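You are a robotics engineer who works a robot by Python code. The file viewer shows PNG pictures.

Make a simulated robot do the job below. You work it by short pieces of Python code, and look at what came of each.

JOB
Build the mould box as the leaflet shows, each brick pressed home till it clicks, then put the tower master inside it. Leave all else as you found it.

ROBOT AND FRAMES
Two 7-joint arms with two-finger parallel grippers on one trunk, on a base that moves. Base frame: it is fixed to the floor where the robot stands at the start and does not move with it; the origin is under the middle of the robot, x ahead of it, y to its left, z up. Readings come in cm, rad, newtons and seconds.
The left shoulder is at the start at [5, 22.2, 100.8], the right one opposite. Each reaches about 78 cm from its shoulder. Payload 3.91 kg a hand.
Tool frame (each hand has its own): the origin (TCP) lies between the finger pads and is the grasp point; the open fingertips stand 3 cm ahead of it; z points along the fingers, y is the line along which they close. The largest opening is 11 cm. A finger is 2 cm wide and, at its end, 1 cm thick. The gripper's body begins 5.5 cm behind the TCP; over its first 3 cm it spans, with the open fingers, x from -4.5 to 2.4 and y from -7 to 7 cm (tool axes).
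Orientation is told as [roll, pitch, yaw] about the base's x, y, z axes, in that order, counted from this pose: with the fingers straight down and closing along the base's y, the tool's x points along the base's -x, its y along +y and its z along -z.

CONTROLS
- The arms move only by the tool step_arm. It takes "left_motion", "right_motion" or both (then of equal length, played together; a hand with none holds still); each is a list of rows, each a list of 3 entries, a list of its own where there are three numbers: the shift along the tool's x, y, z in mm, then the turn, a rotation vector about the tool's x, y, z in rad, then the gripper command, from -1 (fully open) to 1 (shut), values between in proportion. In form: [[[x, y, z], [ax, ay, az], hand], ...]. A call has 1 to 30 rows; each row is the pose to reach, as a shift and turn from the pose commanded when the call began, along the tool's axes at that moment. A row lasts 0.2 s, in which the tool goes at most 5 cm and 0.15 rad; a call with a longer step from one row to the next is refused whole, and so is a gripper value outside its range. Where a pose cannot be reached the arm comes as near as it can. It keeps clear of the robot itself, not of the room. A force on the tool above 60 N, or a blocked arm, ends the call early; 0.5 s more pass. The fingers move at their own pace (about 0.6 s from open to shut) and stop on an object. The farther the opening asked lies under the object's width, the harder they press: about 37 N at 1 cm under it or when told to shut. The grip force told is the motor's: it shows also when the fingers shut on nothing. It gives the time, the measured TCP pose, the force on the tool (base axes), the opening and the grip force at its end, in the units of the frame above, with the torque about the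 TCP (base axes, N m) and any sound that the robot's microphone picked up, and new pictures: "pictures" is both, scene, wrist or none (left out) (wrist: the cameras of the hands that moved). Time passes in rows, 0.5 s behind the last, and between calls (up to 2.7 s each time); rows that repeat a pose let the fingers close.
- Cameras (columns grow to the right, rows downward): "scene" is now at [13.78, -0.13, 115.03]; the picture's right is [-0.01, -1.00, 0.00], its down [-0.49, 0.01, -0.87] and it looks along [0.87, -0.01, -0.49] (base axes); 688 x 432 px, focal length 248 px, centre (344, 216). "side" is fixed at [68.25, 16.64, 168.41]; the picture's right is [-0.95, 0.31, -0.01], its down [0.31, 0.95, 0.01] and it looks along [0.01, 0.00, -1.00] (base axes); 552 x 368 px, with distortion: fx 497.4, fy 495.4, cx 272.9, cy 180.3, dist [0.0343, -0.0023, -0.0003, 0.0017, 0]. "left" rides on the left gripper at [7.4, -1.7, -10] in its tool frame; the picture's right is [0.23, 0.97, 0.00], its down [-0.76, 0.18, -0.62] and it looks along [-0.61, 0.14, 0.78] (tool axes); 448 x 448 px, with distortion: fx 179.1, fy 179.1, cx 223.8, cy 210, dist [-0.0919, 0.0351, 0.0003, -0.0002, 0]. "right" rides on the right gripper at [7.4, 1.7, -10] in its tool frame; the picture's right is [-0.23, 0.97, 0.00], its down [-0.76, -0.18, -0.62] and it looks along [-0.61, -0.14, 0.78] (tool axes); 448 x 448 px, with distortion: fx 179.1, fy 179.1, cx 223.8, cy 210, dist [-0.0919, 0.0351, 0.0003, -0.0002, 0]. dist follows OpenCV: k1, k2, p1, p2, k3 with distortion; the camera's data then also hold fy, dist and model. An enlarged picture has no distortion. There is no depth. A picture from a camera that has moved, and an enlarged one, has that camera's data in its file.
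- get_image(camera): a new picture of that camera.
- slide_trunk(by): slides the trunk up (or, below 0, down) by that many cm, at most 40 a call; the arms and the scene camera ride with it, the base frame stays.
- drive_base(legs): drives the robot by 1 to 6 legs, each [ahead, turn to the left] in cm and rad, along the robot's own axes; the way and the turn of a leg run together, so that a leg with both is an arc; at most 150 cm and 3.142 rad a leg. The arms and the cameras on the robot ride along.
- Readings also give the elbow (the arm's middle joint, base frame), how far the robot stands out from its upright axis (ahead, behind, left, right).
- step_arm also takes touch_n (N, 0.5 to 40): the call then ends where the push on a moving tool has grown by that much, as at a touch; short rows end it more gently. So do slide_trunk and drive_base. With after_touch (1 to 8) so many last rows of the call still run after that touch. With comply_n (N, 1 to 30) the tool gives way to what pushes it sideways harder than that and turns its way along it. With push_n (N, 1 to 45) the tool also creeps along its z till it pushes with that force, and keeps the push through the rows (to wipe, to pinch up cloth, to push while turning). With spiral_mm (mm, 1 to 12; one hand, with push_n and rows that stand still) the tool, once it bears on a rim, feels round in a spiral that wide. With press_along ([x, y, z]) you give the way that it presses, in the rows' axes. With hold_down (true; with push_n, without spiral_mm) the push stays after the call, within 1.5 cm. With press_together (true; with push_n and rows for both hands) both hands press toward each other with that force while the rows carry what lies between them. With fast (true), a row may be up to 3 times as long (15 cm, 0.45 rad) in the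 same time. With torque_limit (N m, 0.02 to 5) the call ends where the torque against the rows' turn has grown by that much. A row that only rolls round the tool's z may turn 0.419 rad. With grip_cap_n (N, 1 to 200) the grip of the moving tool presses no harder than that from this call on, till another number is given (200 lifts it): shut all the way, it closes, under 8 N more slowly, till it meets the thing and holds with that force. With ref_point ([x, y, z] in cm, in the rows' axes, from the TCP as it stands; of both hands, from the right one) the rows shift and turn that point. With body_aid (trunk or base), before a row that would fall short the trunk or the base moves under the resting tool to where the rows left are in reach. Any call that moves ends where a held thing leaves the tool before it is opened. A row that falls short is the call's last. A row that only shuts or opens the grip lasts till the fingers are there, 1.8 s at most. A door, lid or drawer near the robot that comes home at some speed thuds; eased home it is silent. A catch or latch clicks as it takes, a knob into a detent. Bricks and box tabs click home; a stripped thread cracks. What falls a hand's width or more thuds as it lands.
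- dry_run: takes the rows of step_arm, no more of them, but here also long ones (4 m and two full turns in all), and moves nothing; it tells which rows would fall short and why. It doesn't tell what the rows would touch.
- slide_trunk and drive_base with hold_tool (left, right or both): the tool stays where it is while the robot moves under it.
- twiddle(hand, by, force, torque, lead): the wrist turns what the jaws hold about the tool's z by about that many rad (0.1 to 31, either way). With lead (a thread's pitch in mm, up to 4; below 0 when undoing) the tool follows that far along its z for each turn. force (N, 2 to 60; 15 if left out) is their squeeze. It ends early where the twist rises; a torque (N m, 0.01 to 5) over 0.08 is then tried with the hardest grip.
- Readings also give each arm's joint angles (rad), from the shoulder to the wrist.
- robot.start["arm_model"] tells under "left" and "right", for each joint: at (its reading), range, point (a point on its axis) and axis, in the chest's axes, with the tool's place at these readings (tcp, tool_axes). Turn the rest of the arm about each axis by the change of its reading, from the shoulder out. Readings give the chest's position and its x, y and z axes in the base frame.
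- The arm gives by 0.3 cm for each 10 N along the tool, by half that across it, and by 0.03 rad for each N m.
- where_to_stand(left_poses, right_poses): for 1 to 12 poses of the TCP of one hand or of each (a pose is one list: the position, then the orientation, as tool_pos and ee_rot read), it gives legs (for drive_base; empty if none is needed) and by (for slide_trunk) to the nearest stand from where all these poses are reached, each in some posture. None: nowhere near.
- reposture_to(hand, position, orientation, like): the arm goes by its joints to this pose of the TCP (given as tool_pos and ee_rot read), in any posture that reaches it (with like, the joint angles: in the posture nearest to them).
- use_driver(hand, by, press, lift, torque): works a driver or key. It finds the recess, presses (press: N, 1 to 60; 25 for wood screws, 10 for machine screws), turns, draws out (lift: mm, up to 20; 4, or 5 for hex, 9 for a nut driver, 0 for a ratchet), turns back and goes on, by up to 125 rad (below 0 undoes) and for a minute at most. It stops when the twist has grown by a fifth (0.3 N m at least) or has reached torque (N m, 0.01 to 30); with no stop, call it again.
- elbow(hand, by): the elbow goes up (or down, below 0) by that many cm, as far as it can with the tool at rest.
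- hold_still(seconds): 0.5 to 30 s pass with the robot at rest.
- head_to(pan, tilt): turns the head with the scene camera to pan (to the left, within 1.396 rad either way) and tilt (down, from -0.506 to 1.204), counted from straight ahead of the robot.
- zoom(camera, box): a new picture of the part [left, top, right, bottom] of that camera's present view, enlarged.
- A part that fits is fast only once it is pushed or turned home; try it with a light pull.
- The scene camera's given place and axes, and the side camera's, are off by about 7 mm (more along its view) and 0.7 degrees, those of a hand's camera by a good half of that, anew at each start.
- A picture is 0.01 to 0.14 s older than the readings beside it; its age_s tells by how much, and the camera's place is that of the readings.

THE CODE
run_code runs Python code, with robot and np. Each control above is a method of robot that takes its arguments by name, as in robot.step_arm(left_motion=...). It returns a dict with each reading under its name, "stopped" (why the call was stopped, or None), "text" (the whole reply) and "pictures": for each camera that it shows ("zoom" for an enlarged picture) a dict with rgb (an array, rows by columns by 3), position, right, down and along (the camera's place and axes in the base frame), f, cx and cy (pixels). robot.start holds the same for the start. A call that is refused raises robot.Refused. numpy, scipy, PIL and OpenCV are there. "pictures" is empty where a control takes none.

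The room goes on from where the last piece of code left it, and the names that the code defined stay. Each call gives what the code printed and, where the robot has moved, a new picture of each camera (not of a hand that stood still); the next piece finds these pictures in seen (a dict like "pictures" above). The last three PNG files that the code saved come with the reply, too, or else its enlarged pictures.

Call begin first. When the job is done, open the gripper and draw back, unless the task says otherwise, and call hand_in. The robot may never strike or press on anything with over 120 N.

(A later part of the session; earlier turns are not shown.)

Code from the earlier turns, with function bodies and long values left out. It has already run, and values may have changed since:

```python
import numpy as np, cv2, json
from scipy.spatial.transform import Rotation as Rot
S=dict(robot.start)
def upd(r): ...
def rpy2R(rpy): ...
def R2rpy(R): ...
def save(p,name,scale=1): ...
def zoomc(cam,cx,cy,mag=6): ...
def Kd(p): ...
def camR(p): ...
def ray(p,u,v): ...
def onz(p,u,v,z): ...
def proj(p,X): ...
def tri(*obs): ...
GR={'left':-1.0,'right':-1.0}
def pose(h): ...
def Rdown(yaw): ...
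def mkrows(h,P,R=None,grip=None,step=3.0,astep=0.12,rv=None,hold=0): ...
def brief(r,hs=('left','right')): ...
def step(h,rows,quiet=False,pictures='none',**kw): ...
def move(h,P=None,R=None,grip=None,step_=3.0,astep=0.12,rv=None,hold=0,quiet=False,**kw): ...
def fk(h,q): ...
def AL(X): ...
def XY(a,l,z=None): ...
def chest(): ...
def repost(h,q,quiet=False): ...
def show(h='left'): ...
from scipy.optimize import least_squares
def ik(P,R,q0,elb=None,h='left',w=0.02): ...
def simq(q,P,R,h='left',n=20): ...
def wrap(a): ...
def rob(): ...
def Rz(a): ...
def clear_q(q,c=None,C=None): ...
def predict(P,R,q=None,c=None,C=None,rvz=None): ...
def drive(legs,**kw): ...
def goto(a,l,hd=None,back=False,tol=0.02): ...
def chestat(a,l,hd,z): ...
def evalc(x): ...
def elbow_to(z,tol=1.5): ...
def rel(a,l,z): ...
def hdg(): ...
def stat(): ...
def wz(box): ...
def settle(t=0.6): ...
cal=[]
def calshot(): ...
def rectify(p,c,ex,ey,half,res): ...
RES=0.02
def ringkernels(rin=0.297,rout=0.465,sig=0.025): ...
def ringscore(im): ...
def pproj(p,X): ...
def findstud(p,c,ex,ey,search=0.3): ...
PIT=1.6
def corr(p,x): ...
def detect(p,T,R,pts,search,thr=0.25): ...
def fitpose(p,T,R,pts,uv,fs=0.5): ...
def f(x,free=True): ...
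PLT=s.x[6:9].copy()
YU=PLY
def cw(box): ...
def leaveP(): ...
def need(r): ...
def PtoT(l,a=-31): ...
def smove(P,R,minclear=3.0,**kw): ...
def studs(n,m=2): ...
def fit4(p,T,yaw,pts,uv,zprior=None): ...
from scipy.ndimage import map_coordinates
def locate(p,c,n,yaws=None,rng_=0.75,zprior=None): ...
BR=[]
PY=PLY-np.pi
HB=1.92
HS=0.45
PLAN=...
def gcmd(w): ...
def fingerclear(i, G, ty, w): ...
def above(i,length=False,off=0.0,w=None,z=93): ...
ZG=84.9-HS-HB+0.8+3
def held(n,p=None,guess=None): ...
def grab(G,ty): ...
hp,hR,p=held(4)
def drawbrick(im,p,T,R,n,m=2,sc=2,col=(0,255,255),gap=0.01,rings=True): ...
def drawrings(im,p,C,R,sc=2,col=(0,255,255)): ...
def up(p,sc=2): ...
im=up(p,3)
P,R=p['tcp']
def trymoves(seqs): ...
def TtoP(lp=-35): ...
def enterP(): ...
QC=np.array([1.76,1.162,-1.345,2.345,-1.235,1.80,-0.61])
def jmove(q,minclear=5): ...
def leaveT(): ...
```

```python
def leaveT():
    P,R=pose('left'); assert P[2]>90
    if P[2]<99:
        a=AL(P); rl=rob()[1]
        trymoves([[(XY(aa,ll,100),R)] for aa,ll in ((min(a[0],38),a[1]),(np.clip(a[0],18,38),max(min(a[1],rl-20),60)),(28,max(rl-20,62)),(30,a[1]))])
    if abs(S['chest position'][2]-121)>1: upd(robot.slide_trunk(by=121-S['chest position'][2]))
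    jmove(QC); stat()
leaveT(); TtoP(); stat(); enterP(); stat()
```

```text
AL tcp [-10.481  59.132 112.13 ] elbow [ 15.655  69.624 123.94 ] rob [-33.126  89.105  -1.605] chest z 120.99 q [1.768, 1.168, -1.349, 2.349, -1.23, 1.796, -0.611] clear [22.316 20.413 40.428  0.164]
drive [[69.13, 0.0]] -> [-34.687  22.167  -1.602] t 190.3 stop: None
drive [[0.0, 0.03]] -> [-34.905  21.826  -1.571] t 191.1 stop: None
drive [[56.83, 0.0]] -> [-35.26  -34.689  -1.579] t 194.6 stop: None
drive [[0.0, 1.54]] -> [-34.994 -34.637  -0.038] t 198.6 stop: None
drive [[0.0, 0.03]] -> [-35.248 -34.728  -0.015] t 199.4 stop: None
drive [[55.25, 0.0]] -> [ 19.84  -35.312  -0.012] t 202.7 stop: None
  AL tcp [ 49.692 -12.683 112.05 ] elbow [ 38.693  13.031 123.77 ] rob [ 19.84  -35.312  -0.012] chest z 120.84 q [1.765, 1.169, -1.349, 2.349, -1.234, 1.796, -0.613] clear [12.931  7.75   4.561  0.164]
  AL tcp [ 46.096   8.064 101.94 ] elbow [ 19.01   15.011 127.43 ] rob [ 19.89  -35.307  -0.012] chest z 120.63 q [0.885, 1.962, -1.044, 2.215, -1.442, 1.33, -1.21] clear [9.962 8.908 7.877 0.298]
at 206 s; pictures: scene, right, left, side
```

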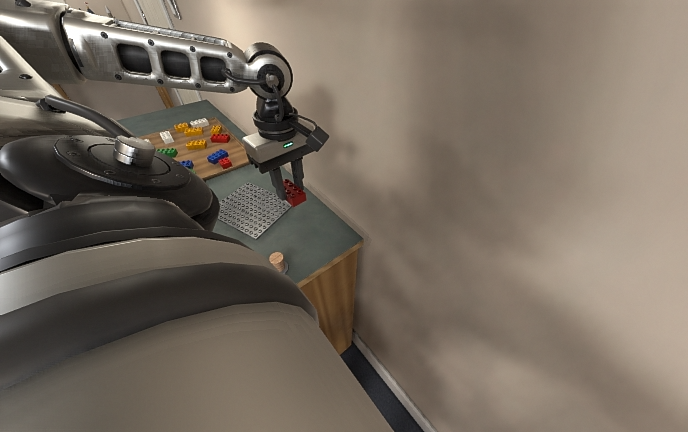

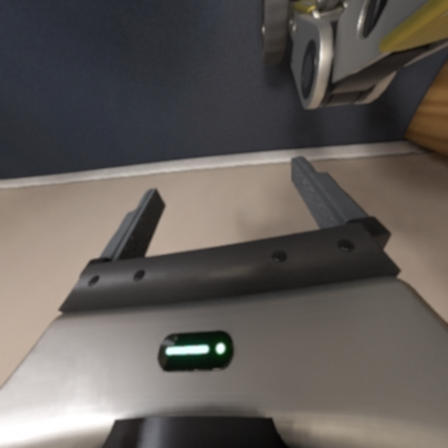

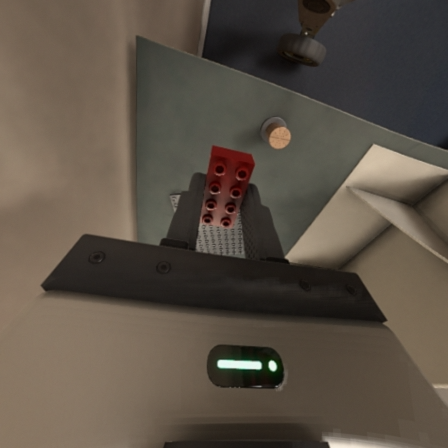

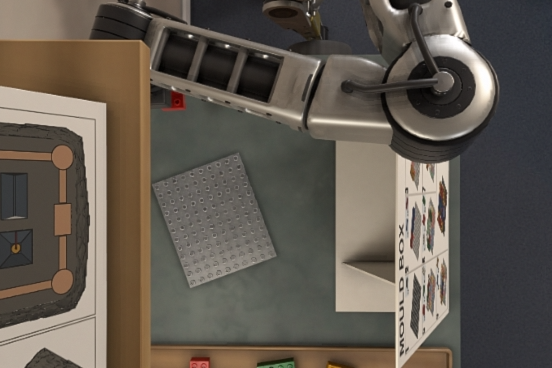

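```python
DONE=[]   # indices into PLAN
ST=dict(T=PLT.copy(),R=Rz(PY))
def bcenter(k):
    c,u0,u1,v0,v1,ly=PLAN[k]; return np.array([((u0+u1)/2-6)*PIT,((v0+v1)/2-5)*PIT,ly*HB])
def topstuds():
    H=np.zeros((12,10))
    for k in DONE:
        c,u0,u1,v0,v1,ly=PLAN[k]; H[u0:u1,v0:v1]=np.maximum(H[u0:u1,v0:v1],ly)
    return np.array([[(u-5.5)*PIT,(v-4.5)*PIT,H[u,v]*HB] for u in range(12) for v in range(10)])
def hitbox(o,X,lo,hi):
    d=X-o; d=np.where(np.abs(d)<1e-9,1e-9,d)
    t1=(np.array(lo)-o)/d; t2=(np.array(hi)-o)/d
    tn=np.minimum(t1,t2).max(1); tf=np.maximum(t1,t2).min(1)
    return (tn<tf)&(tn<0.999)&(tf>0)
def visible(p,pts,hb=None):
    T,R=ST['T'],ST['R']; o=R.T@(p['position']-T); vis=np.ones(len(pts),bool)
    P,Rt=p['tcp']; ot=Rt.T@(p['position']-P); w=S['left_width']/2
    for dx,dy in ((0.5,0),(-0.5,0),(0,0.5),(0,-0.5),(0,0)):
        X=pts+[dx,dy,0]
        for k in DONE:
            c,u0,u1,v0,v1,ly=PLAN[k]
            vis&=~hitbox(o,X,[(u0-6)*PIT,(v0-5)*PIT,(ly-1)*HB-HS],[(u1-6)*PIT,(v1-5)*PIT,ly*HB-HS+0.2])
        Xt=(T+X@R.T-P)@Rt
        for s in (1,-1):
            vis&=~hitbox(ot,Xt,[-1.15,min(s*w,s*(w+1.2)),-1],[1.15,max(s*w,s*(w+1.2)),3.1])
            vis&=~hitbox(ot,Xt,[-1.3,min(s*w,s*(w+1.8)),-6],[1.3,max(s*w,s*(w+1.8)),0.3])
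        vis&=~hitbox(ot,Xt,[-4.5,-8,-9],[2.6,8,-5.2])
        if hb is not None:
            hp,hR,(n,m)=hb
            vis&=~hitbox(hR.T@(ot-hp),(Xt-hp)@hR,[-n*0.8-0.1,-m*0.8-0.1,-HS-HB],[n*0.8+0.1,m*0.8+0.1,0])
    return vis
def fitstruct(p,hb=None,first=0.5,quiet=False):
    pts=topstuds(); pts=pts[visible(p,pts,hb)]; T,R=ST['T'].copy(),ST['R'].copy()
    for srch,fs in ((first,2.0),(0.14,0.4)):
        d=detect(p,T,R,pts,srch,0.4); m=pts[d[:,0].astype(int)]
        def f(x): return np.r_[(pproj(p,x[:3]+m@Rot.from_euler('xyz',x[3:]).as_matrix().T)-d[:,1:3]).ravel(),x[3:5]/0.004]
        s=least_squares(f,np.r_[T,Rot.from_matrix(R).as_euler('xyz')],loss='cauchy',f_scale=fs)
        T=s.x[:3]; R=Rot.from_euler('xyz',s.x[3:]).as_matrix()
    e=np.linalg.norm(s.fun[:-2].reshape(-1,2),axis=1)
    if not quiet: print('struct',T,'rpy',s.x[3:].round(4),'studs',len(d),'/',len(pts),'med',np.median(e).round(2))
    assert len(d)>=8 and np.median(e)<0.8
    ST['T'],ST['R']=T,R
    return T,R,m,e
def tgt(k,hb,flip,dz=0,dxy=(0,0)):
    # tool pose that puts the held brick at its place (+dz)
    hp,hR,nm=hb
    Rb=ST['R']@Rz(flip); Tb=ST['T']+ST['R']@(bcenter(k)+[dxy[0],dxy[1],dz])
    Rt=Rb@hR.T; return Tb-Rt@hp,Rt
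def look(hb,first=0.5,remeasure=True):
    settle()
    pw=cw([114,40,334,260])
    if remeasure:
        ph=cw([174,125,294,245]); hp,hR,_=held(hb[2],ph,(hb[0],np.diag([1.,-1,-1]))); hb=(hp,hR,hb[2])
    fitstruct(pw,hb,first)
    return hb,pw
def err(k,hb,flip):
    P,R=pose('left'); Tb=P+R@hb[0]; Rb=R@hb[1]
    e=ST['R'].T@(Tb-ST['T'])-bcenter(k); rv=Rot.from_matrix(ST['R'].T@Rb@Rz(flip).T).as_rotvec()
    print('  brick off (u,v,z) mm',(e*10).round(2),'rot mrad',(rv*1000).round(1)); return e,rv
hb=(hp,hR,(4,2)); k=0
# tool yaw YU: tool x = +u
flip=0.0
P,R=tgt(k,hb,flip,dz=8); print(R2rpy(R),YU)
smove(P,R,step_=4); stat()
hb,pw=look(hb); err(k,hb,flip)
for it in range(3):
    smove(*tgt(k,hb,flip,dz=1.2),quiet=True); hb,pw=look(hb,0.3); err(k,hb,flip)
stat()
im=up(pw); P,R=pw['tcp']; drawbrick(im,pw,P+R@hb[0],R@hb[1],4); pts=topstuds(); drawrings(im,pw,ST['T']+pts[visible(pw,pts,hb)]@ST['R'].T,ST['R'],col=(0,255,0)); save(im,'a.png')
```

```text
[0.005 0.011 1.614] 1.6133079216683222
t=207.8 L pos [85.03, 26.05, 94.69] rot [0.001, 0.016, 1.614] F [-0.4, 0.6, 0.0] T [0.02, 0.01, 0.0] w 3.05 g 36.4 | stop: None stops so far: 1
  AL tcp [45.159 34.818 94.69 ] elbow [ 24.716  16.598 122.61 ] rob [ 19.89  -35.307  -0.012] chest z 120.63 q [0.806, 1.702, -1.253, 1.052, -1.246, 1.244, -1.899] clear [ 8.947 13.542  9.167  0.763]
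held: pos in tool [-0.184  0.02   1.52 ] rot [ 0.009  0.007 -0.004] studs 8 rms 0.7
struct [80.452 20.713 83.011] rpy [-0.    -0.001 -1.529] studs 69 / 103 med 0.11
  brick off (u,v,z) mm [-4.79 -0.26 82.42] rot mrad [ 8.3 -4.3 -2.5]
held: pos in tool [-0.097 -0.153  1.637] rot [ 0.01   0.005 -0.004] studs 8 rms 0.69
struct [80.562 20.721 82.94 ] rpy [ 0.    -0.001 -1.529] studs 46 / 93 med 0.11
  brick off (u,v,z) mm [ 1.07 -2.5   9.54] rot mrad [ 4.5 -0.2 -1.8]
held: pos in tool [-0.047  0.048  1.479] rot [ 0.01   0.005 -0.004] studs 8 rms 0.7
struct [80.339 20.646 83.051] rpy [-0.001  0.001 -1.529] studs 46 / 94 med 0.12
  brick off (u,v,z) mm [-0.32 -0.33 13.05] rot mrad [-6.6  4.3  5.9]
held: pos in tool [0.02  0.111 1.659] rot [ 0.011  0.003 -0.005] studs 8 rms 0.69
struct [80.388 20.633 83.022] rpy [-0.    -0.    -1.529] studs 47 / 95 med 0.12
  brick off (u,v,z) mm [ 0.2   0.12 12.15] rot mrad [-3.1 -4.3 -2.4]
  AL tcp [45.374 34.466 87.81 ] elbow [ 27.557  16.633 119.42 ] rob [ 19.89  -35.307  -0.012] chest z 120.62 q [0.726, 1.581, -1.353, 0.962, -1.166, 1.091, -1.932] clear [ 8.539 15.246  8.808  0.916]
at 213 s; pictures: scene, left, side, a.png
```

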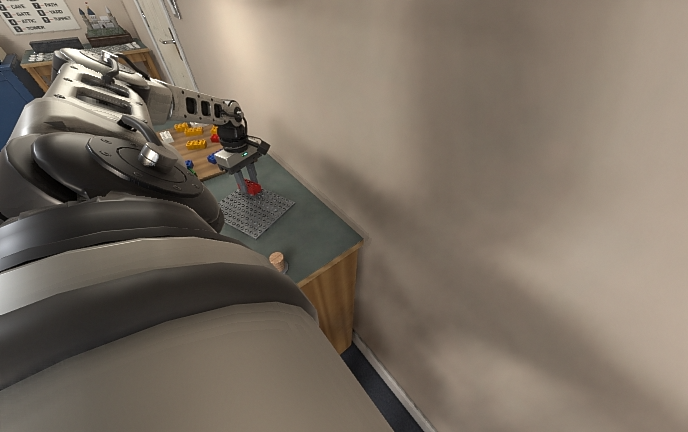

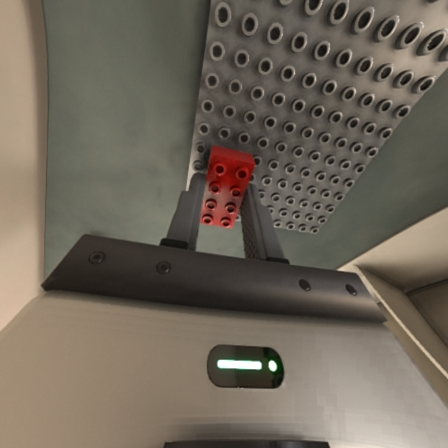

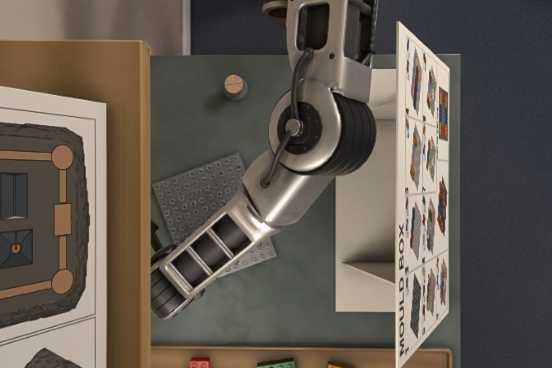

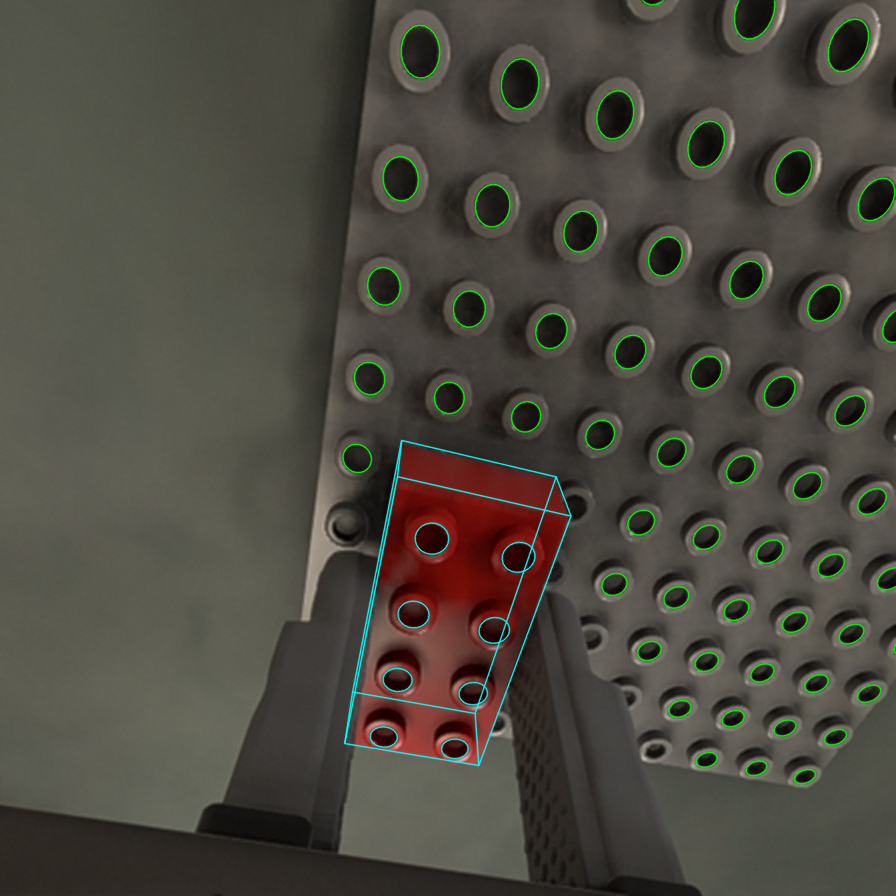

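```python
ms=[(c['tcp'][1].T@(c['position']-c['tcp'][0]),c['tcp'][1].T@camR(c)) for c in cal]
print(np.array([m[0] for m in ms]).mean(0),np.array([m[0] for m in ms]).std(0))
MR=Rot.from_matrix([m[1] for m in ms]).mean().as_matrix(); print(MR.T)
MP=np.array([m[0] for m in ms]).mean(0)
def wz(box):
    r=robot.zoom(camera='left',box=list(map(float,box))); p=dict(r['pictures']['zoom'])
    R=camR(p)@MR.T; p['tcp']=(np.array(p['position'])-R@MP,R); CUR['p']=p['tcp']; return p
CUR={}
def err(k,hb,flip):
    P,R=CUR['p']; Tb=P+R@hb[0]; Rb=R@hb[1]
    e=ST['R'].T@(Tb-ST['T'])-bcenter(k); rv=Rot.from_matrix(ST['R'].T@Rb@Rz(flip).T).as_rotvec()
    print('  brick off (u,v,z) mm',(e*10).round(2),'rot mrad',(rv*1000).round(1)); return e,rv
def fine(P,R,n=1,hold=1,**kw):
    P0,Rc=CUR['p']; d=Rc.T@(P-P0)*10; rv=Rot.from_matrix(Rc.T@R).as_rotvec()
    n=max(n,int(np.ceil(np.linalg.norm(d)/25)),int(np.ceil(np.linalg.norm(rv)/0.1)))
    rows=[[(d*i/n).tolist(),(rv*i/n).tolist(),GR['left']] for i in range(1,n+1)]
    return step('left',rows+[rows[-1]]*hold,**kw)
hb,pw=look(hb,0.3); err(k,hb,flip)
for it in range(3):
    fine(*tgt(k,hb,flip,dz=0.8),quiet=True); hb,pw=look(hb,0.3); err(k,hb,flip)
```

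```text
[ 7.371 -1.682 -9.993] [0.065 0.056 0.077]
[[ 0.227  0.974 -0.   ]
 [-0.761  0.178 -0.623]
 [-0.607  0.142  0.782]]
held: pos in tool [-0.126  0.043  1.491] rot [ 0.012  0.006 -0.004] studs 8 rms 0.7
struct [80.389 20.631 83.022] rpy [-0.    -0.001 -1.529] studs 47 / 95 med 0.12
  brick off (u,v,z) mm [ 0.15  0.11 12.11] rot mrad [-1.5 -4.5 -3. ]
held: pos in tool [-0.124  0.043  1.487] rot [ 0.009  0.005 -0.003] studs 8 rms 0.68
struct [80.608 20.822 83.073] rpy [-0.    -0.    -1.529] studs 45 / 95 med 0.1
  brick off (u,v,z) mm [ 0.1  -0.3   7.82] rot mrad [ 3.7  0.2 -1.4]
held: pos in tool [-0.127  0.044  1.492] rot [ 0.01   0.006 -0.003] studs 8 rms 0.67
struct [80.444 20.72  83.049] rpy [-0.001  0.    -1.529] studs 44 / 93 med 0.12
  brick off (u,v,z) mm [0.95 0.27 8.88] rot mrad [ 5.   1.4 -1.8]
held: pos in tool [-0.125  0.044  1.489] rot [ 0.01   0.006 -0.004] studs 8 rms 0.7
struct [80.544 20.89  83.   ] rpy [-0.    -0.    -1.529] studs 45 / 95 med 0.09
  brick off (u,v,z) mm [ 0.11 -0.39  7.81] rot mrad [-3.2 -4.  -1.9]
at 217 s; pictures: scene, left, side, 212_zoom.png, 215_zoom.png, 216_zoom.png
```

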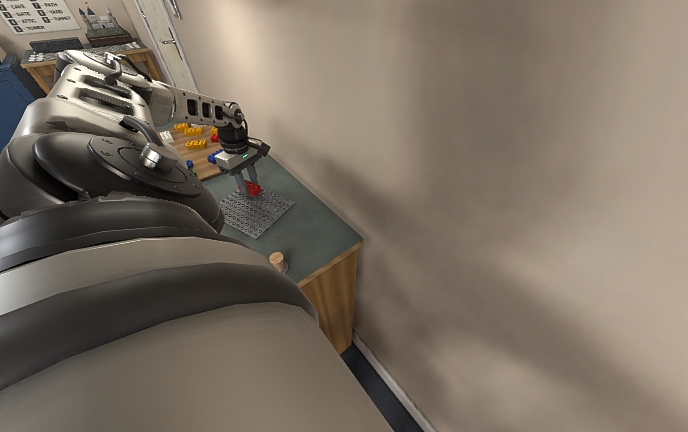

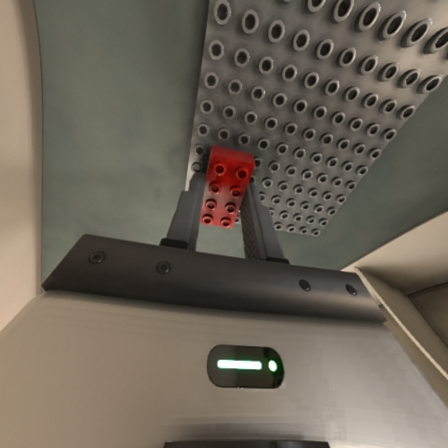

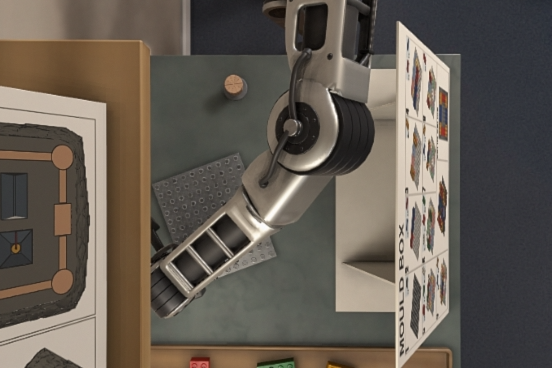

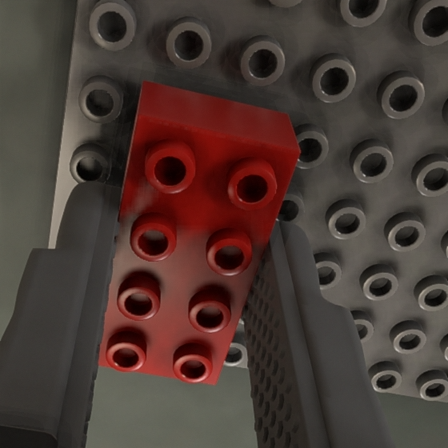

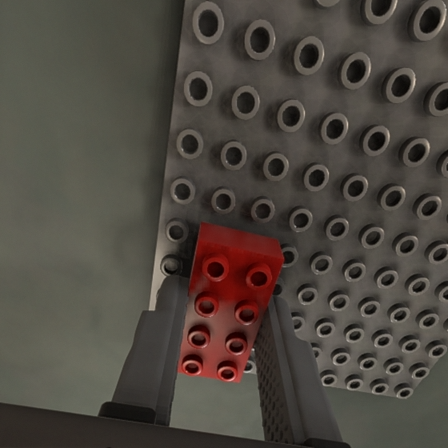

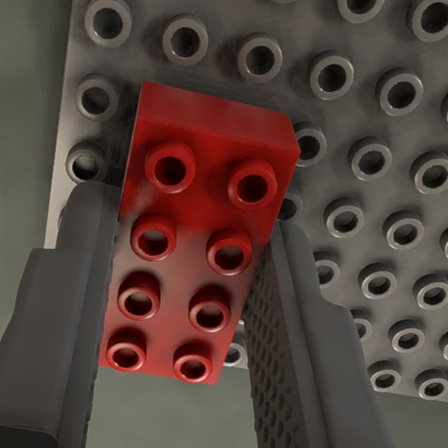

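```python
def overlay(pw,hb=None,sc=2):
    im=up(pw,sc); P,R=pw['tcp']
    if hb is not None: drawbrick(im,pw,P+R@hb[0],R@hb[1],*hb[2],sc=sc)
    pts=topstuds(); drawrings(im,pw,ST['T']+pts[visible(pw,pts,hb)]@ST['R'].T,ST['R'],sc=sc,col=(0,255,0)); return im
r=fine(*tgt(k,hb,flip,dz=-0.1),n=9,touch_n=5)
hb,pw=look(hb,0.3); err(k,hb,flip); print(S['left_wrist_force']); save(pw,'a.png')
```

```text
t=219.3 L pos [85.07, 25.61, 86.78] rot [0.016, 0.002, 1.617] F [0.2, -0.6, 1.0] T [0.04, -0.02, -0.04] w 3.05 g 37.1 | stop: stopped in row 9 (left hand): the force on the tool changed by as much as was asked; the commanded pose now lies on the row's line, as far along as the tool got stops so far: 1 stopped in row 9 (left hand): the force on the tool changed by as much as was asked; the commanded pose now lies on the row's line, as far along as the tool got
held: pos in tool [-0.126  0.044  1.491] rot [ 0.01   0.006 -0.004] studs 8 rms 0.69
struct [80.557 20.68  82.959] rpy [-0.    -0.    -1.524] studs 43 / 94 med 0.12
  brick off (u,v,z) mm [0.12 0.41 3.63] rot mrad [-6.1  2.3 -3.8]
[0.2, 0.0, 0.8]
at 220 s; pictures: scene, left, side, a.png
```

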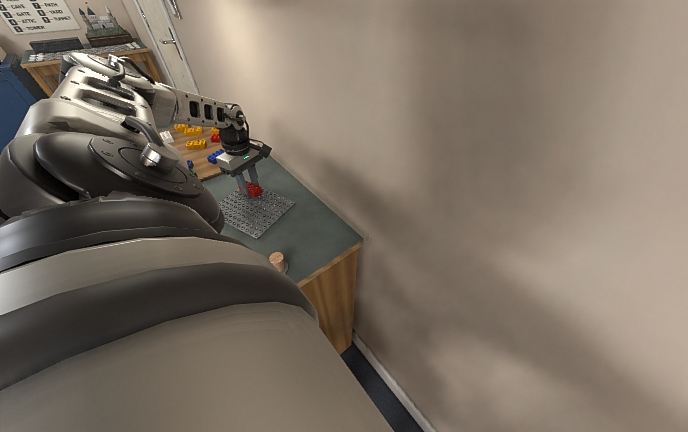

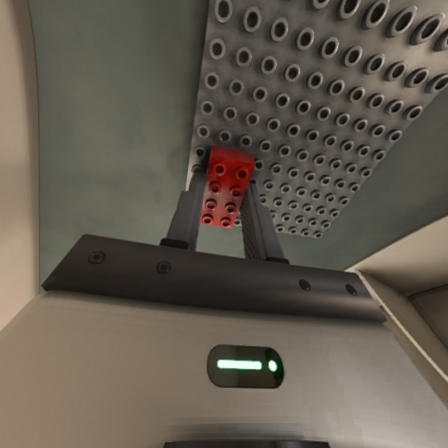

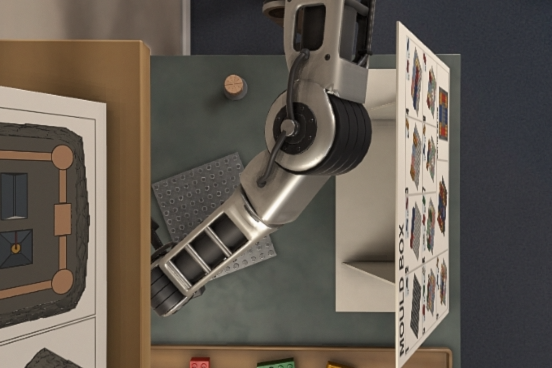

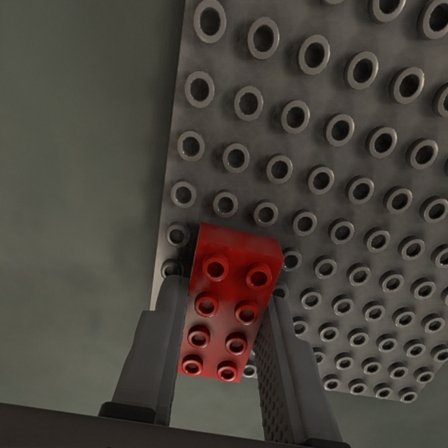

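```python
r=step('left',[[[0,0,0],[0,0,0],1.0]]*8,push_n=25); print(r['text'])
hb,pw=look(hb,0.3); err(k,hb,flip); print(S['left_wrist_force']); save(pw,'a.png')
```

```text
t=221.8 L pos [85.11, 25.43, 86.5] rot [0.006, 0.002, 1.622] F [-1.0, -2.0, 23.9] T [-0.05, 0.05, -0.14] w 3.05 g 37.5 | stop: None heard: click stops so far: 1
time_s: 221.8
left_tool_pos: [85.11, 25.43, 86.5]
left_ee_rot: [0.006, 0.002, 1.622]
left_wrist_force: [-1.0, -2.0, 23.9]
left_mean force: [-0.5, -1.84, 18.54]
left_torque: [-0.05, 0.05, -0.14]
left_width: 3.05
left_finger_force: 37.5
left_joint angles: [0.7, 1.55, -1.361, 0.929, -1.147, 1.054, -1.941]
left_elbow: [62.76, 13.84, 118.92]
right_tool_pos: [45.89, -64.14, 70.67]
right_ee_rot: [-0.112, 0.004, -0.22]
right_wrist_force: [-0.2, 0.0, -0.2]
right_mean force: [0.16, -0.21, 0.12]
right_torque: [0.04, -0.04, -0.03]
right_width: 11.0
right_finger_force: 0.0
right_joint angles: [-0.712, 0.154, 0.005, 2.093, 0.005, -1.379, -0.003]
right_elbow: [19.95, -54.79, 97.2]
left joints allow a turn about the tool's z of: [1.047, -4.887]
trunk travel left (down, up): [-44.8, 3.4]
robot x, y, heading: [39.87, -33.26, -0.317]
stands out: [31.0, 29.3, 75.0, 34.3]
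chest position: [39.87, -33.6, 120.63]
chest axes: [[0.9496, -0.3134, 0.001], [0.3133, 0.9496, 0.0031], [-0.0019, -0.0026, 1.0]]
head pan, tilt: [0.902, 0.798]
heard: click
stops so far: 1
held: pos in tool [-0.13   0.045  1.498] rot [ 0.01   0.007 -0.004] studs 8 rms 0.66
struct [80.474 20.566 83.044] rpy [-0.     0.    -1.522] studs 42 / 94 med 0.12
  brick off (u,v,z) mm [0.12 0.1  0.31] rot mrad [ 6.4  5.6 -2.3]
[-1.4, -3.0, 23.1]
at 222 s; pictures: scene, left, side, a.png
```

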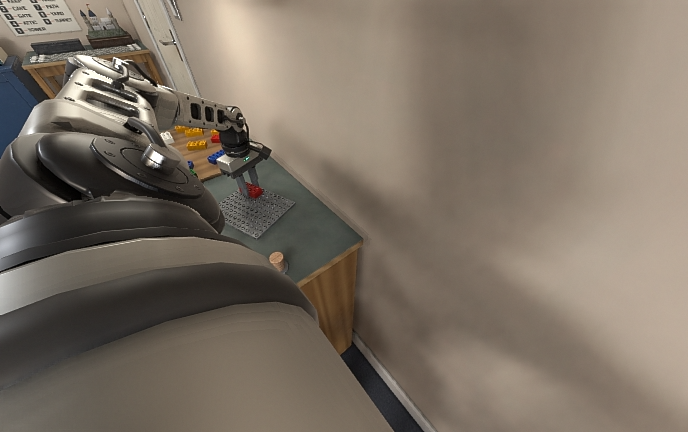

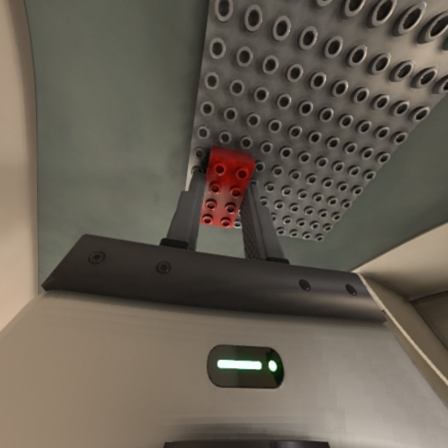

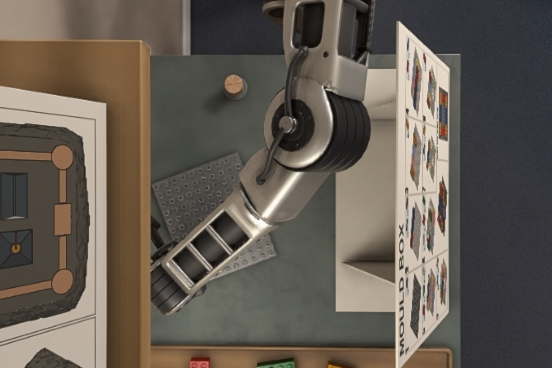

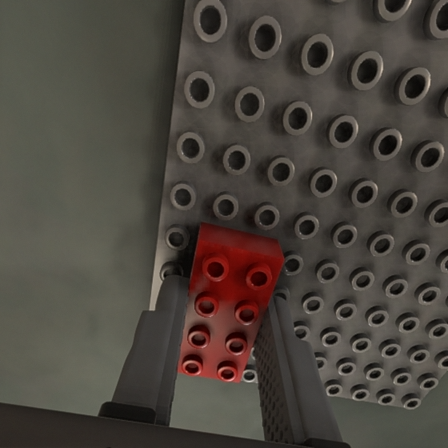

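```python
def release(w):
    f=S['left_wrist_force'][2]; dz=max(0,(f-4)*0.3)
    if dz>0.3: step('left',[[[0,0,-dz],[0,0,0],1.0]]*2,quiet=True); 
    f=S['left_wrist_force']
    step('left',[[[0,0,0],[0,0,0],gcmd(w)]]*2,quiet=True)
    r=step('left',[[[0,0,-z],[0,0,0],gcmd(w)] for z in (8,16,30,50,70)],quiet=True)
    print('released at',f,'now',S['left_wrist_force'],'w',S['left_width'], 'heard' in r['text'])
def check(k):
    settle(); pw=cw([114,20,354,260]); T,R,m,e=fitstruct(pw,None,0.4)
    c,u0,u1,v0,v1,ly=PLAN[k]
    pts=bcenter(k)+studs(u1-u0,v1-v0); pts=pts[visible(pw,pts)]
    d=detect(pw,T,R,pts,0.3,0.3)
    if len(d)>=3:
        m=pts[d[:,0].astype(int)]
        s=least_squares(lambda x:(pproj(pw,T+(m+x)@R.T)-d[:,1:3]).ravel(),np.zeros(3)); print('  placed brick off mm',s.x*10,len(d))
    return pw
release(4.4); DONE.append(0)
pw=check(0); save(overlay(pw),'a.png'); stat()
```

```text
released at [-0.9, -1.5, 13.4] now [-0.4, -0.8, -0.2] w 4.45 False
struct [80.481 20.582 83.07 ] rpy [ 0.001 -0.002 -1.519] studs 82 / 105 med 0.12
  placed brick off mm [0.198 0.037 0.632] 8
  AL tcp [45.702 34.423 92.72 ] elbow [ 25.598  16.53  122.26 ] rob [ 19.89  -35.307  -0.012] chest z 120.59 q [0.761, 1.669, -1.251, 1.051, -1.255, 1.206, -1.866] clear [ 8.817 14.092  8.673  0.801]
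at 226 s; pictures: scene, left, side, a.png
```

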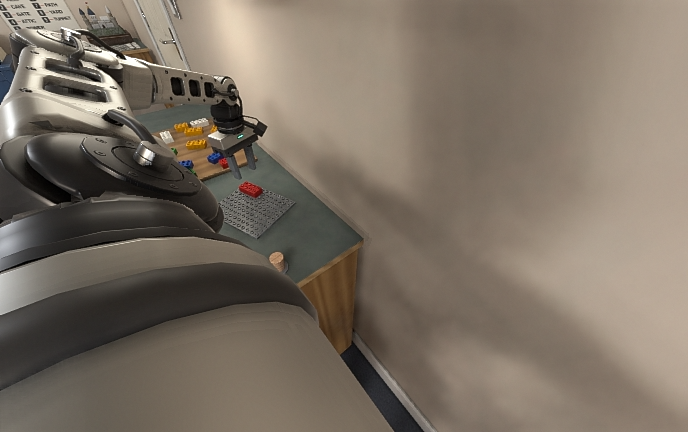

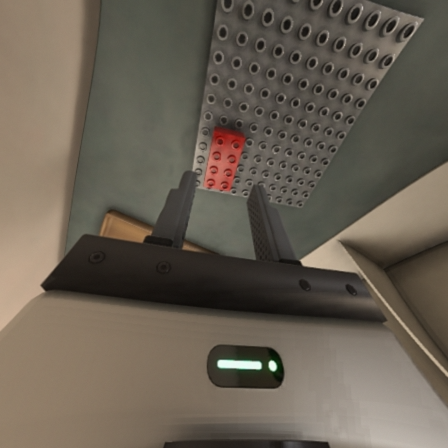

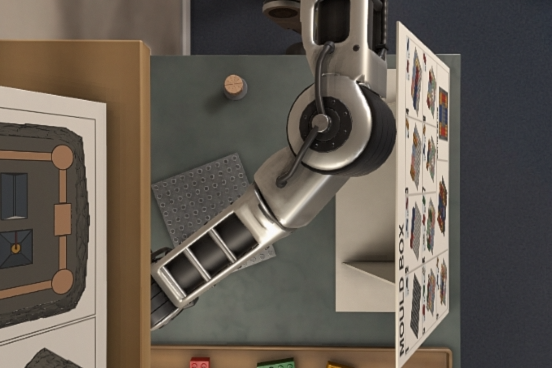

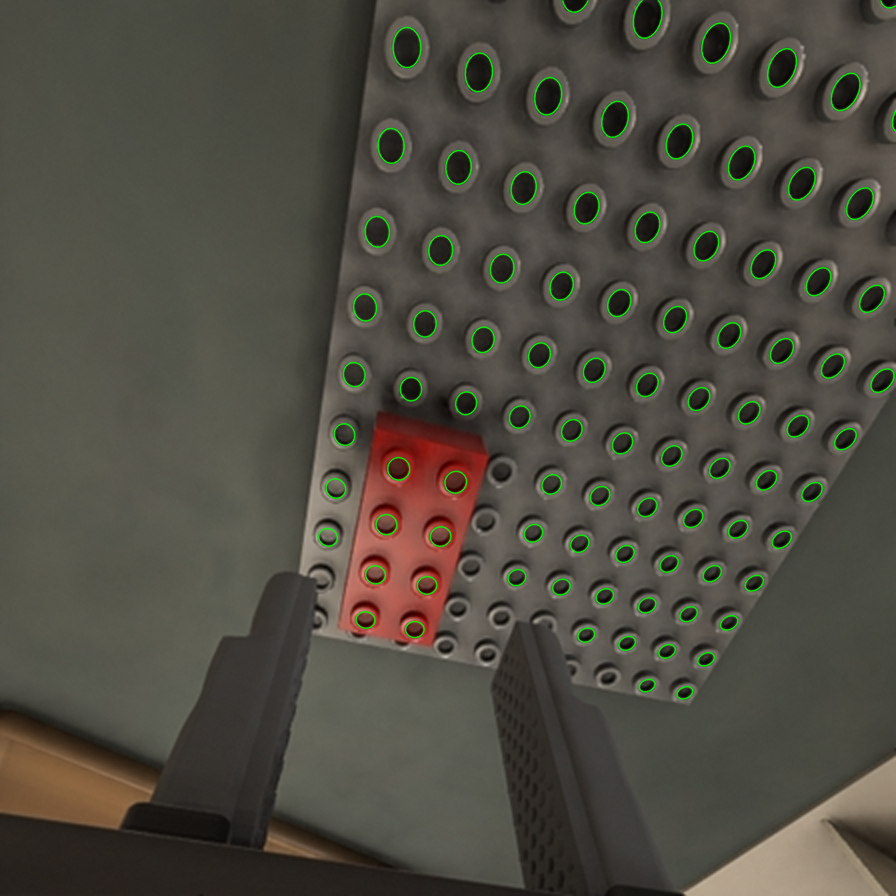

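```python
import io,contextlib
def quietly(f,*a,**k):
    buf=io.StringIO()
    try:
        with contextlib.redirect_stdout(buf): return f(*a,**k)
    except Exception:
        print(buf.getvalue()); raise
def standfor(i):
    a,l,_=AL(BR[i]['T']); return (-32.5 if a<36 else -30.5), l+float(np.interp(a,[8,25,42],[30,22,6]))
def PtoT(a,l):
    need(goto(-35,-35,None,back=True)); need(goto(-35,l-45,None,back=True))
    need(goto(a,l,None,back=True)); print('at',rob())
def hover(i,length=False,off=0.0,w=None,sign=None):
    b=BR[i]; w=w or ((b['n']*1.6 if length else 3.2)+1.8); c,C=chest(); opts=[]
    for k in (0,1):
        if sign is not None and k!=sign: continue
        ty=b['yaw']+k*np.pi+(np.pi/2 if length else 0)
        G=b['T']-off*np.array([np.cos(ty),np.sin(ty),0])     # off>0: the grip lies toward the tool's +x end
        for q7 in (-2,0,2):
          for z in (101,):
            q,e,el=ik(C.T@(np.array([G[0],G[1],z])-c),C.T@Rdown(ty),np.array([1.0,1.9,-1.2,1.8,-1.4,1.3,q7]),np.array([0,50,8.]),w=0.01)
            if e>0.1: continue
            q2,cl=predict([G[0],G[1],ZG],Rdown(ty),q)
            q0=np.array(S['left_joint angles']); cj=np.min([clear_q(q0+(q-q0)*t) for t in np.linspace(0,1,8)],0)
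            bad=(cl[3]<0.1)+(cl[:3].min()<3.5)+(cj[:3].min()<5)+(np.linalg.norm(c+C@fk('left',q2)[0]-[G[0],G[1],ZG])>0.2)
            opts.append((abs(q[6]+0.9)+10*bad,ty,G,q,cl,cj))
    sc_,ty,G,q,cl,cj=min(opts,key=lambda x:x[0]); assert sc_<10,(q,cl,cj)
    print('finger gap',fingerclear(i,G,ty,w))
    jmove(q)
    smove([G[0],G[1],92],Rdown(ty),grip=gcmd(w),step_=3,quiet=True); settle()
    p=cw([149,80,299,230])
    T,yaw,k,e=locate(p,b['T'],b['n'],yaws=b['yaw']+np.arange(-0.1,0.11,0.025))
    print('relocated',T-b['T'],round(yaw-b['yaw'],4),k,round(e,2))
    assert k>=b['n']*2-2 and e<0.7
    ty+=yaw-b['yaw']; b['T'],b['yaw']=T,yaw
    return p,T-off*np.array([np.cos(ty),np.sin(ty),0]),ty
def pick(i,length=False,off=0.0,w=None,sign=None):
    p,G,ty=hover(i,length,off,w,sign); grab(G,ty)
    n=BR[i]['n']; nm=(2,n) if length else (n,2)
    assert abs(S['left_width']-(nm[1]*1.6-0.15))<0.25
    smove(pose('left')[0]+[0,0,6],pose('left')[1],quiet=True); settle()
    hp,hR,ph=held(nm,None,(np.array([-off-0.1,0,1.49]),np.diag([1.,-1,-1])))
    BR[i]['on']=False; save(np.hstack([p['rgb'],ph['rgb']]),'a.png')
    return (hp,hR,nm)
leaveP(); quietly(PtoT,*standfor(18)); print(rob())
hb=pick(18)
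```

```text
AL tcp [ 49.739 -13.098 111.7  ] elbow [ 40.154  12.652 122.52 ] rob [ 19.881 -35.31   -0.012] chest z 120.67 q [1.656, 1.136, -1.232, 2.349, -1.248, 1.838, -0.578] clear [12.817  8.978  4.565  0.164]
[-32.242  87.528  -1.669]
finger gap ((np.float64(4.07), 21), array([ 9.425, 55.187]), array([12.603, 62.911]))
relocated [ 0.046 -0.035 -0.026] 0.0049 12 0.32
t=256.4 L pos [59.99, 59.33, 86.57] rot [-0.002, 0.002, -0.137] F [0.2, -0.6, 0.0] T [0.0, 0.02, 0.04] w 3.07 g 36.8 | stop: None stops so far: 1
held: pos in tool [-1.018 -0.132  2.266] rot [ 0.    -0.     0.016] studs 2 rms 0.0
at 258 s; pictures: scene, right, left, side, a.png
```

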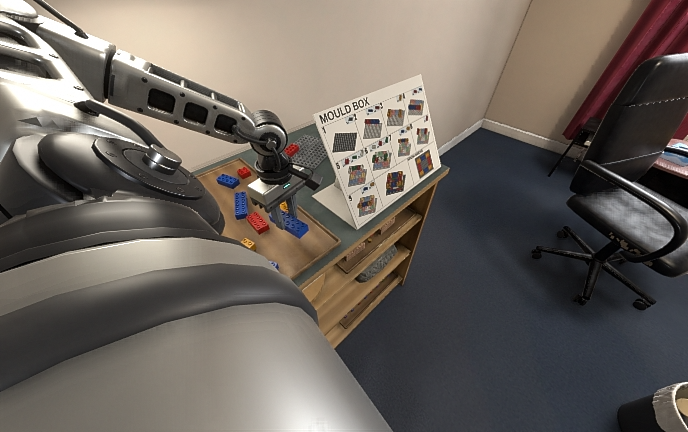

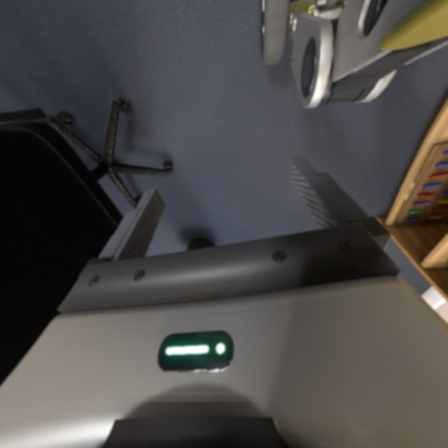

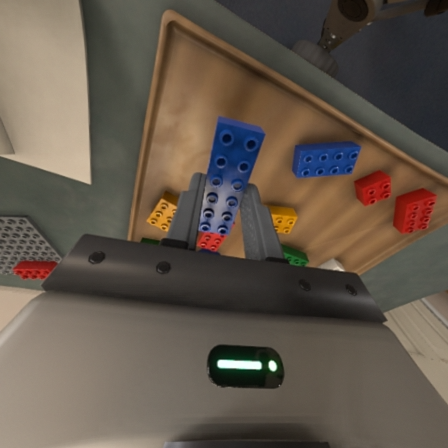

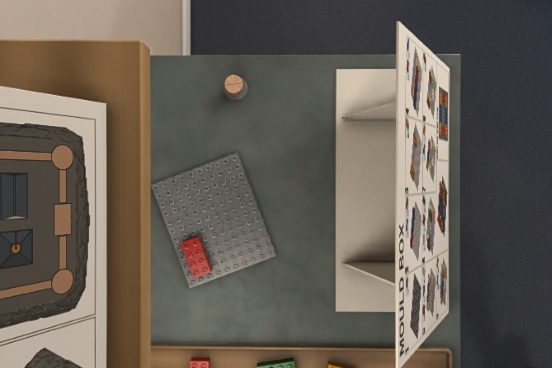

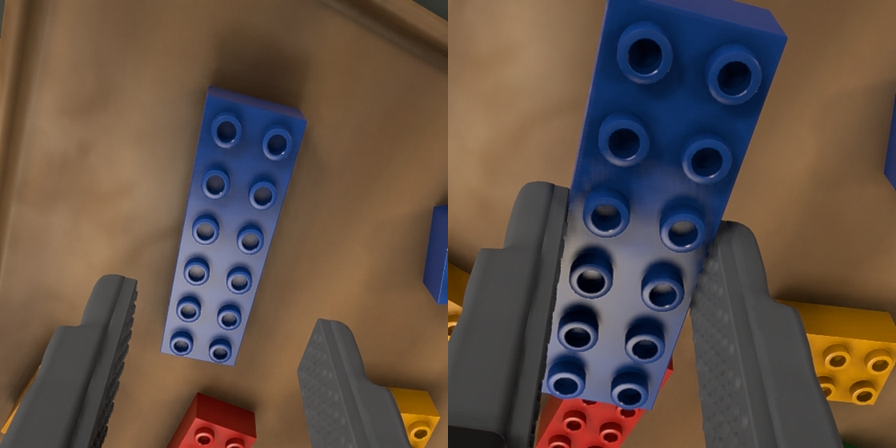

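```python
FL=np.diag([1.,-1,-1])
def held(n,p=None,guess=None,coarse=True):
    if p is None: p=cw([169,115,299,245])
    P,R=p['tcp']; pts=studs(*n)
    if guess is None: guess=(np.array([0,0,1.49]),FL)
    T=P+R@guess[0]; R00=R@FL; Rb=R@guess[1]
    if coarse:
        best=(-1,); half=6.2
        g=np.arange(-0.7,0.71,0.04); DX,DY=np.meshgrid(g,g[7:-7])
        for dz in (-0.4,-0.2,0,0.2,0.4):
            c=T+Rb[:,2]*dz
            sc=cv2.GaussianBlur(np.maximum(ringscore(rectify(p,c,Rb[:,0],Rb[:,1],half,RES)),0)**2,(0,0),2.5)
            v=sum(map_coordinates(sc,[(DY+k[1]+half)/RES,(DX+k[0]+half)/RES],order=1) for k in pts); i=v.argmax()
            if v.flat[i]>best[0]: best=(v.flat[i],c+Rb[:,0]*DX.flat[i]+Rb[:,1]*DY.flat[i])
        T=best[1]
    for srch in (0.2,0.12):
        d=detect(p,T,Rb,pts,srch,0.25); m=pts[d[:,0].astype(int)]
        def f(x):
            return np.r_[(pproj(p,x[:3]+m@(R00@Rot.from_rotvec(x[3:]).as_matrix()).T)-d[:,1:3]).ravel(),x[3:5]/0.01,(R.T@(x[:3]-P))[1:2]/0.1]
        s=least_squares(f,np.r_[T,Rot.from_matrix(R00.T@Rb).as_rotvec()],loss='soft_l1',f_scale=0.5)
        T=s.x[:3]; Rb=R00@Rot.from_rotvec(s.x[3:]).as_matrix()
    e=np.sqrt((s.fun[:-3]**2).mean())
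    print('held: pos in tool',R.T@(T-P),'rot',s.x[3:],'studs',len(d),'rms',round(e,2))
    return R.T@(T-P),R.T@Rb,p
hp,hR,ph=held((6,2)); hb=(hp,hR,(6,2))
im=up(ph); P,R=ph['tcp']; drawbrick(im,ph,P+R@hp,R@hR,6)
sc=ringscore(rectify(ph,P+R@hp,(R@hR)[:,0],(R@hR)[:,1],5,RES))
save(np.hstack([im,cv2.resize(cv2.cvtColor(np.clip(sc*300+60,0,255).astype(np.uint8),cv2.COLOR_GRAY2RGB),(896,896))]),'a.png')
```

```text
held: pos in tool [0.364 0.022 1.641] rot [-0.001  0.    -0.   ] studs 12 rms 0.69
at 258 s; pictures: a.png
```

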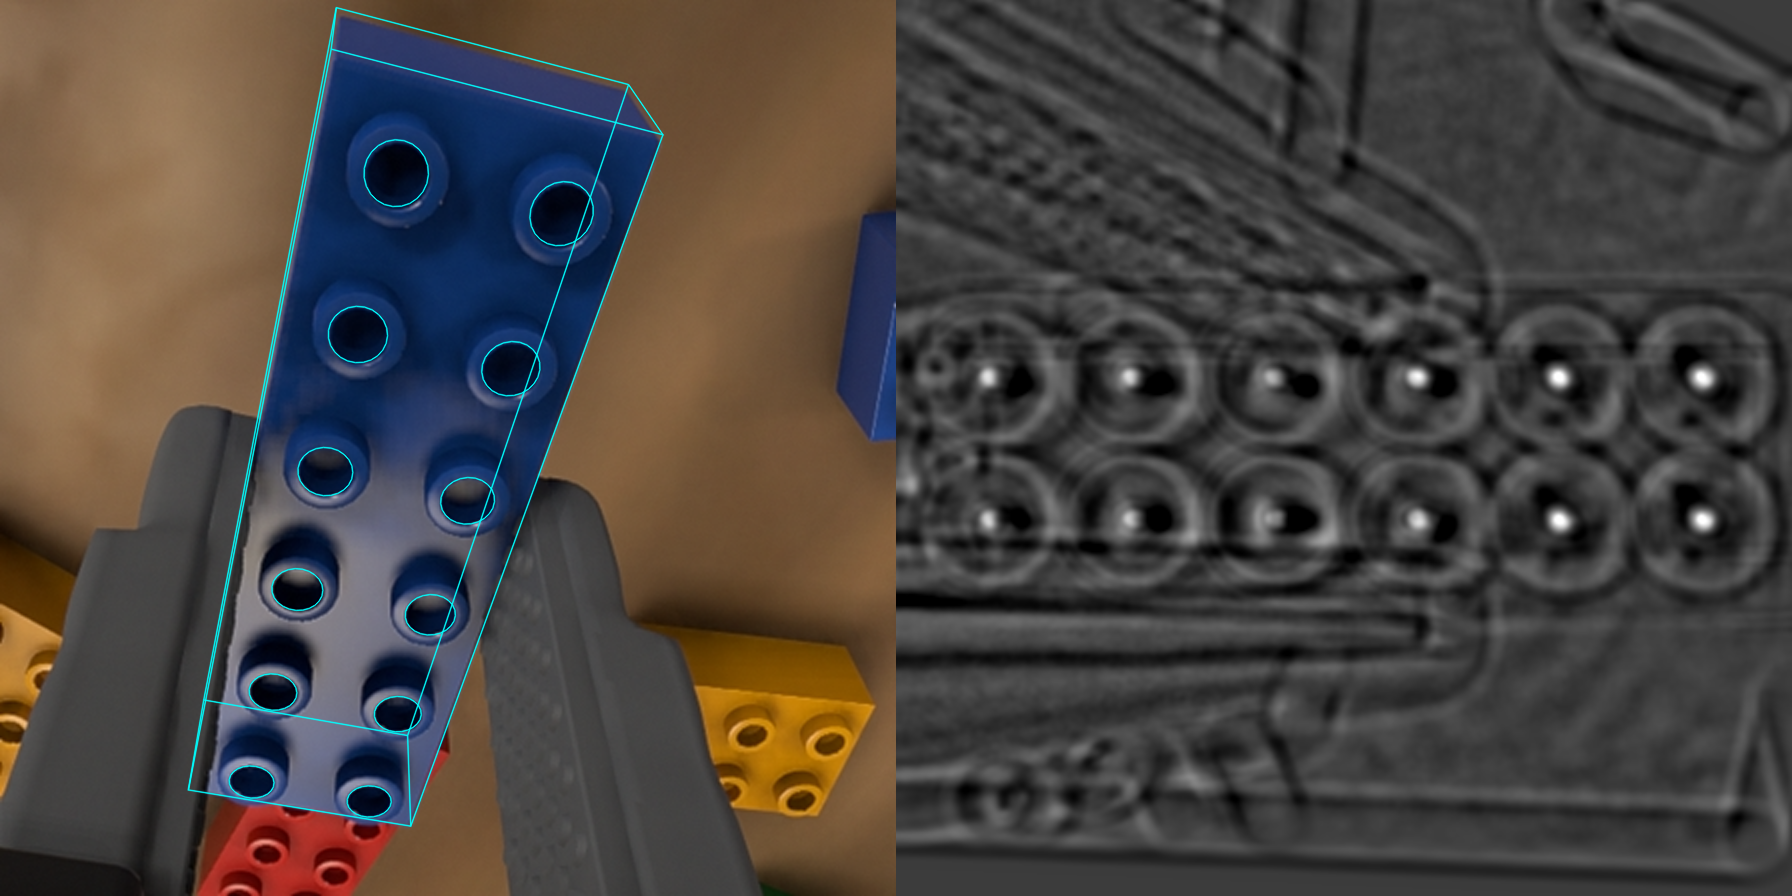

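```python
def look(hb,first=0.3,remeasure=True,quiet=True):
    settle()
    pw=cw([114,40,334,260])
    if remeasure:
        hp,hR,_=quietly(held,hb[2],None,(hb[0],hb[1])); 
        if np.linalg.norm(hp-hb[0])>0.05: print('  held moved',hp-hb[0])
        hb=(hp,hR,hb[2])
    fitstruct(pw,hb,first,quiet)
    return hb,pw
BIAS=np.array([0.01,0.0])
def align(k,hb,flip,dz,dxy=(0,0),tol=0.045,n=4,touch=None):
    for it in range(n):
        kw=dict(touch_n=touch,n=6) if (touch and it==0) else {}
        r=fine(*tgt(k,hb,flip,dz=dz,dxy=dxy),quiet=True,**kw)
        hb,pw=look(hb,remeasure=(it==0)); e,rv=err(k,hb,flip)
        if r['stopped']: return hb,pw,False
        if np.linalg.norm(e[:2]-dxy)<tol and abs(rv[2])<0.008 and abs(e[2]-dz)<0.15: break
    return hb,pw,True
def approach(k,hb,flip,dxy):
    P,R=tgt(k,hb,flip,dz=7)
    if abs(flip)>0.1: smove(XY(42,24,99),Rdown(YU+0.7),quiet=True,step_=4,astep=0.14)
    smove(P,R,step_=4,astep=0.14,quiet=True)
    hb,pw=look(hb,0.6,quiet=False); err(k,hb,flip)
    hb,pw,ok=align(k,hb,flip,2.9,dxy,tol=0.08 if any(dxy) else 0.04)
    hb,pw,ok=align(k,hb,flip,0.85,dxy,tol=0.2,touch=4,n=1)
    if not ok: print('touched early'); return hb,pw,False
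    hb,pw,ok=align(k,hb,flip,0.8,(np.array(dxy)*0.1))
    return hb,pw,ok
def press(k,hb,flip,F=25):
    r=fine(*tgt(k,hb,flip,dz=-0.1),n=9,touch_n=5,quiet=True) 
    hb,pw=look(hb); e,rv=err(k,hb,flip)
    return hb,pw,e
def push(k,hb,flip,F=25,n=9,**kw):
    r=step('left',[[[0,0,0],[0,0,0],1.0]]*n,push_n=F,**kw)
    click='click' in r['text']
    hb,pw=look(hb); e,rv=err(k,hb,flip)
    return hb,pw,e,click
leaveT(); quietly(TtoP); enterP(); stat()
k=1; flip=0.0
hb,pw,ok=approach(k,hb,flip,(0.25,0)); save(overlay(pw,hb),'a.png')
```

```text
AL tcp [-11.983  56.08  111.83 ] elbow [ 14.213  64.715 123.47 ] rob [-32.228  87.584  -1.669] chest z 120.16 q [1.751, 1.154, -1.312, 2.33, -1.22, 1.826, -0.609] clear [18.226 21.866 41.573  0.181]
  AL tcp [ 46.261   8.106 102.15 ] elbow [ 19.394  15.52  127.66 ] rob [ 19.816 -34.837  -0.038] chest z 120.13 q [0.869, 1.998, -1.019, 2.232, -1.415, 1.328, -1.189] clear [9.837 8.542 7.668 0.281]
  held moved [-0.016  0.026  0.047]
struct [80.534 20.651 83.065] rpy [ 0.    -0.001 -1.521] studs 45 / 49 med 0.1
  brick off (u,v,z) mm [ 0.23 -2.19 71.59] rot mrad [12.4  0.4 -3.5]
  brick off (u,v,z) mm [ 1.96  1.35 30.17] rot mrad [-3.8  0.5 -2. ]
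  brick off (u,v,z) mm [ 3.35 -0.56 27.57] rot mrad [-4.3  0.5 -1.9]
  brick off (u,v,z) mm [ 2.74  0.27 28.71] rot mrad [ 1.6 -6.7  6.7]
  brick off (u,v,z) mm [ 2.37 -0.92  8.06] rot mrad [ 3.7  1.7 -0.9]
  brick off (u,v,z) mm [1.42 0.86 8.09] rot mrad [ 4.1  1.  -0.3]
  brick off (u,v,z) mm [0.16 0.49 7.81] rot mrad [-4.  -2.3 -0.3]
  brick off (u,v,z) mm [-0.3  -0.94  7.76] rot mrad [-4.2 -2.7 -0.2]
  brick off (u,v,z) mm [-0.17 -1.01  7.76] rot mrad [-0.1  9.4 -0.1]
at 294 s; pictures: scene, right, left, side, a.png
```

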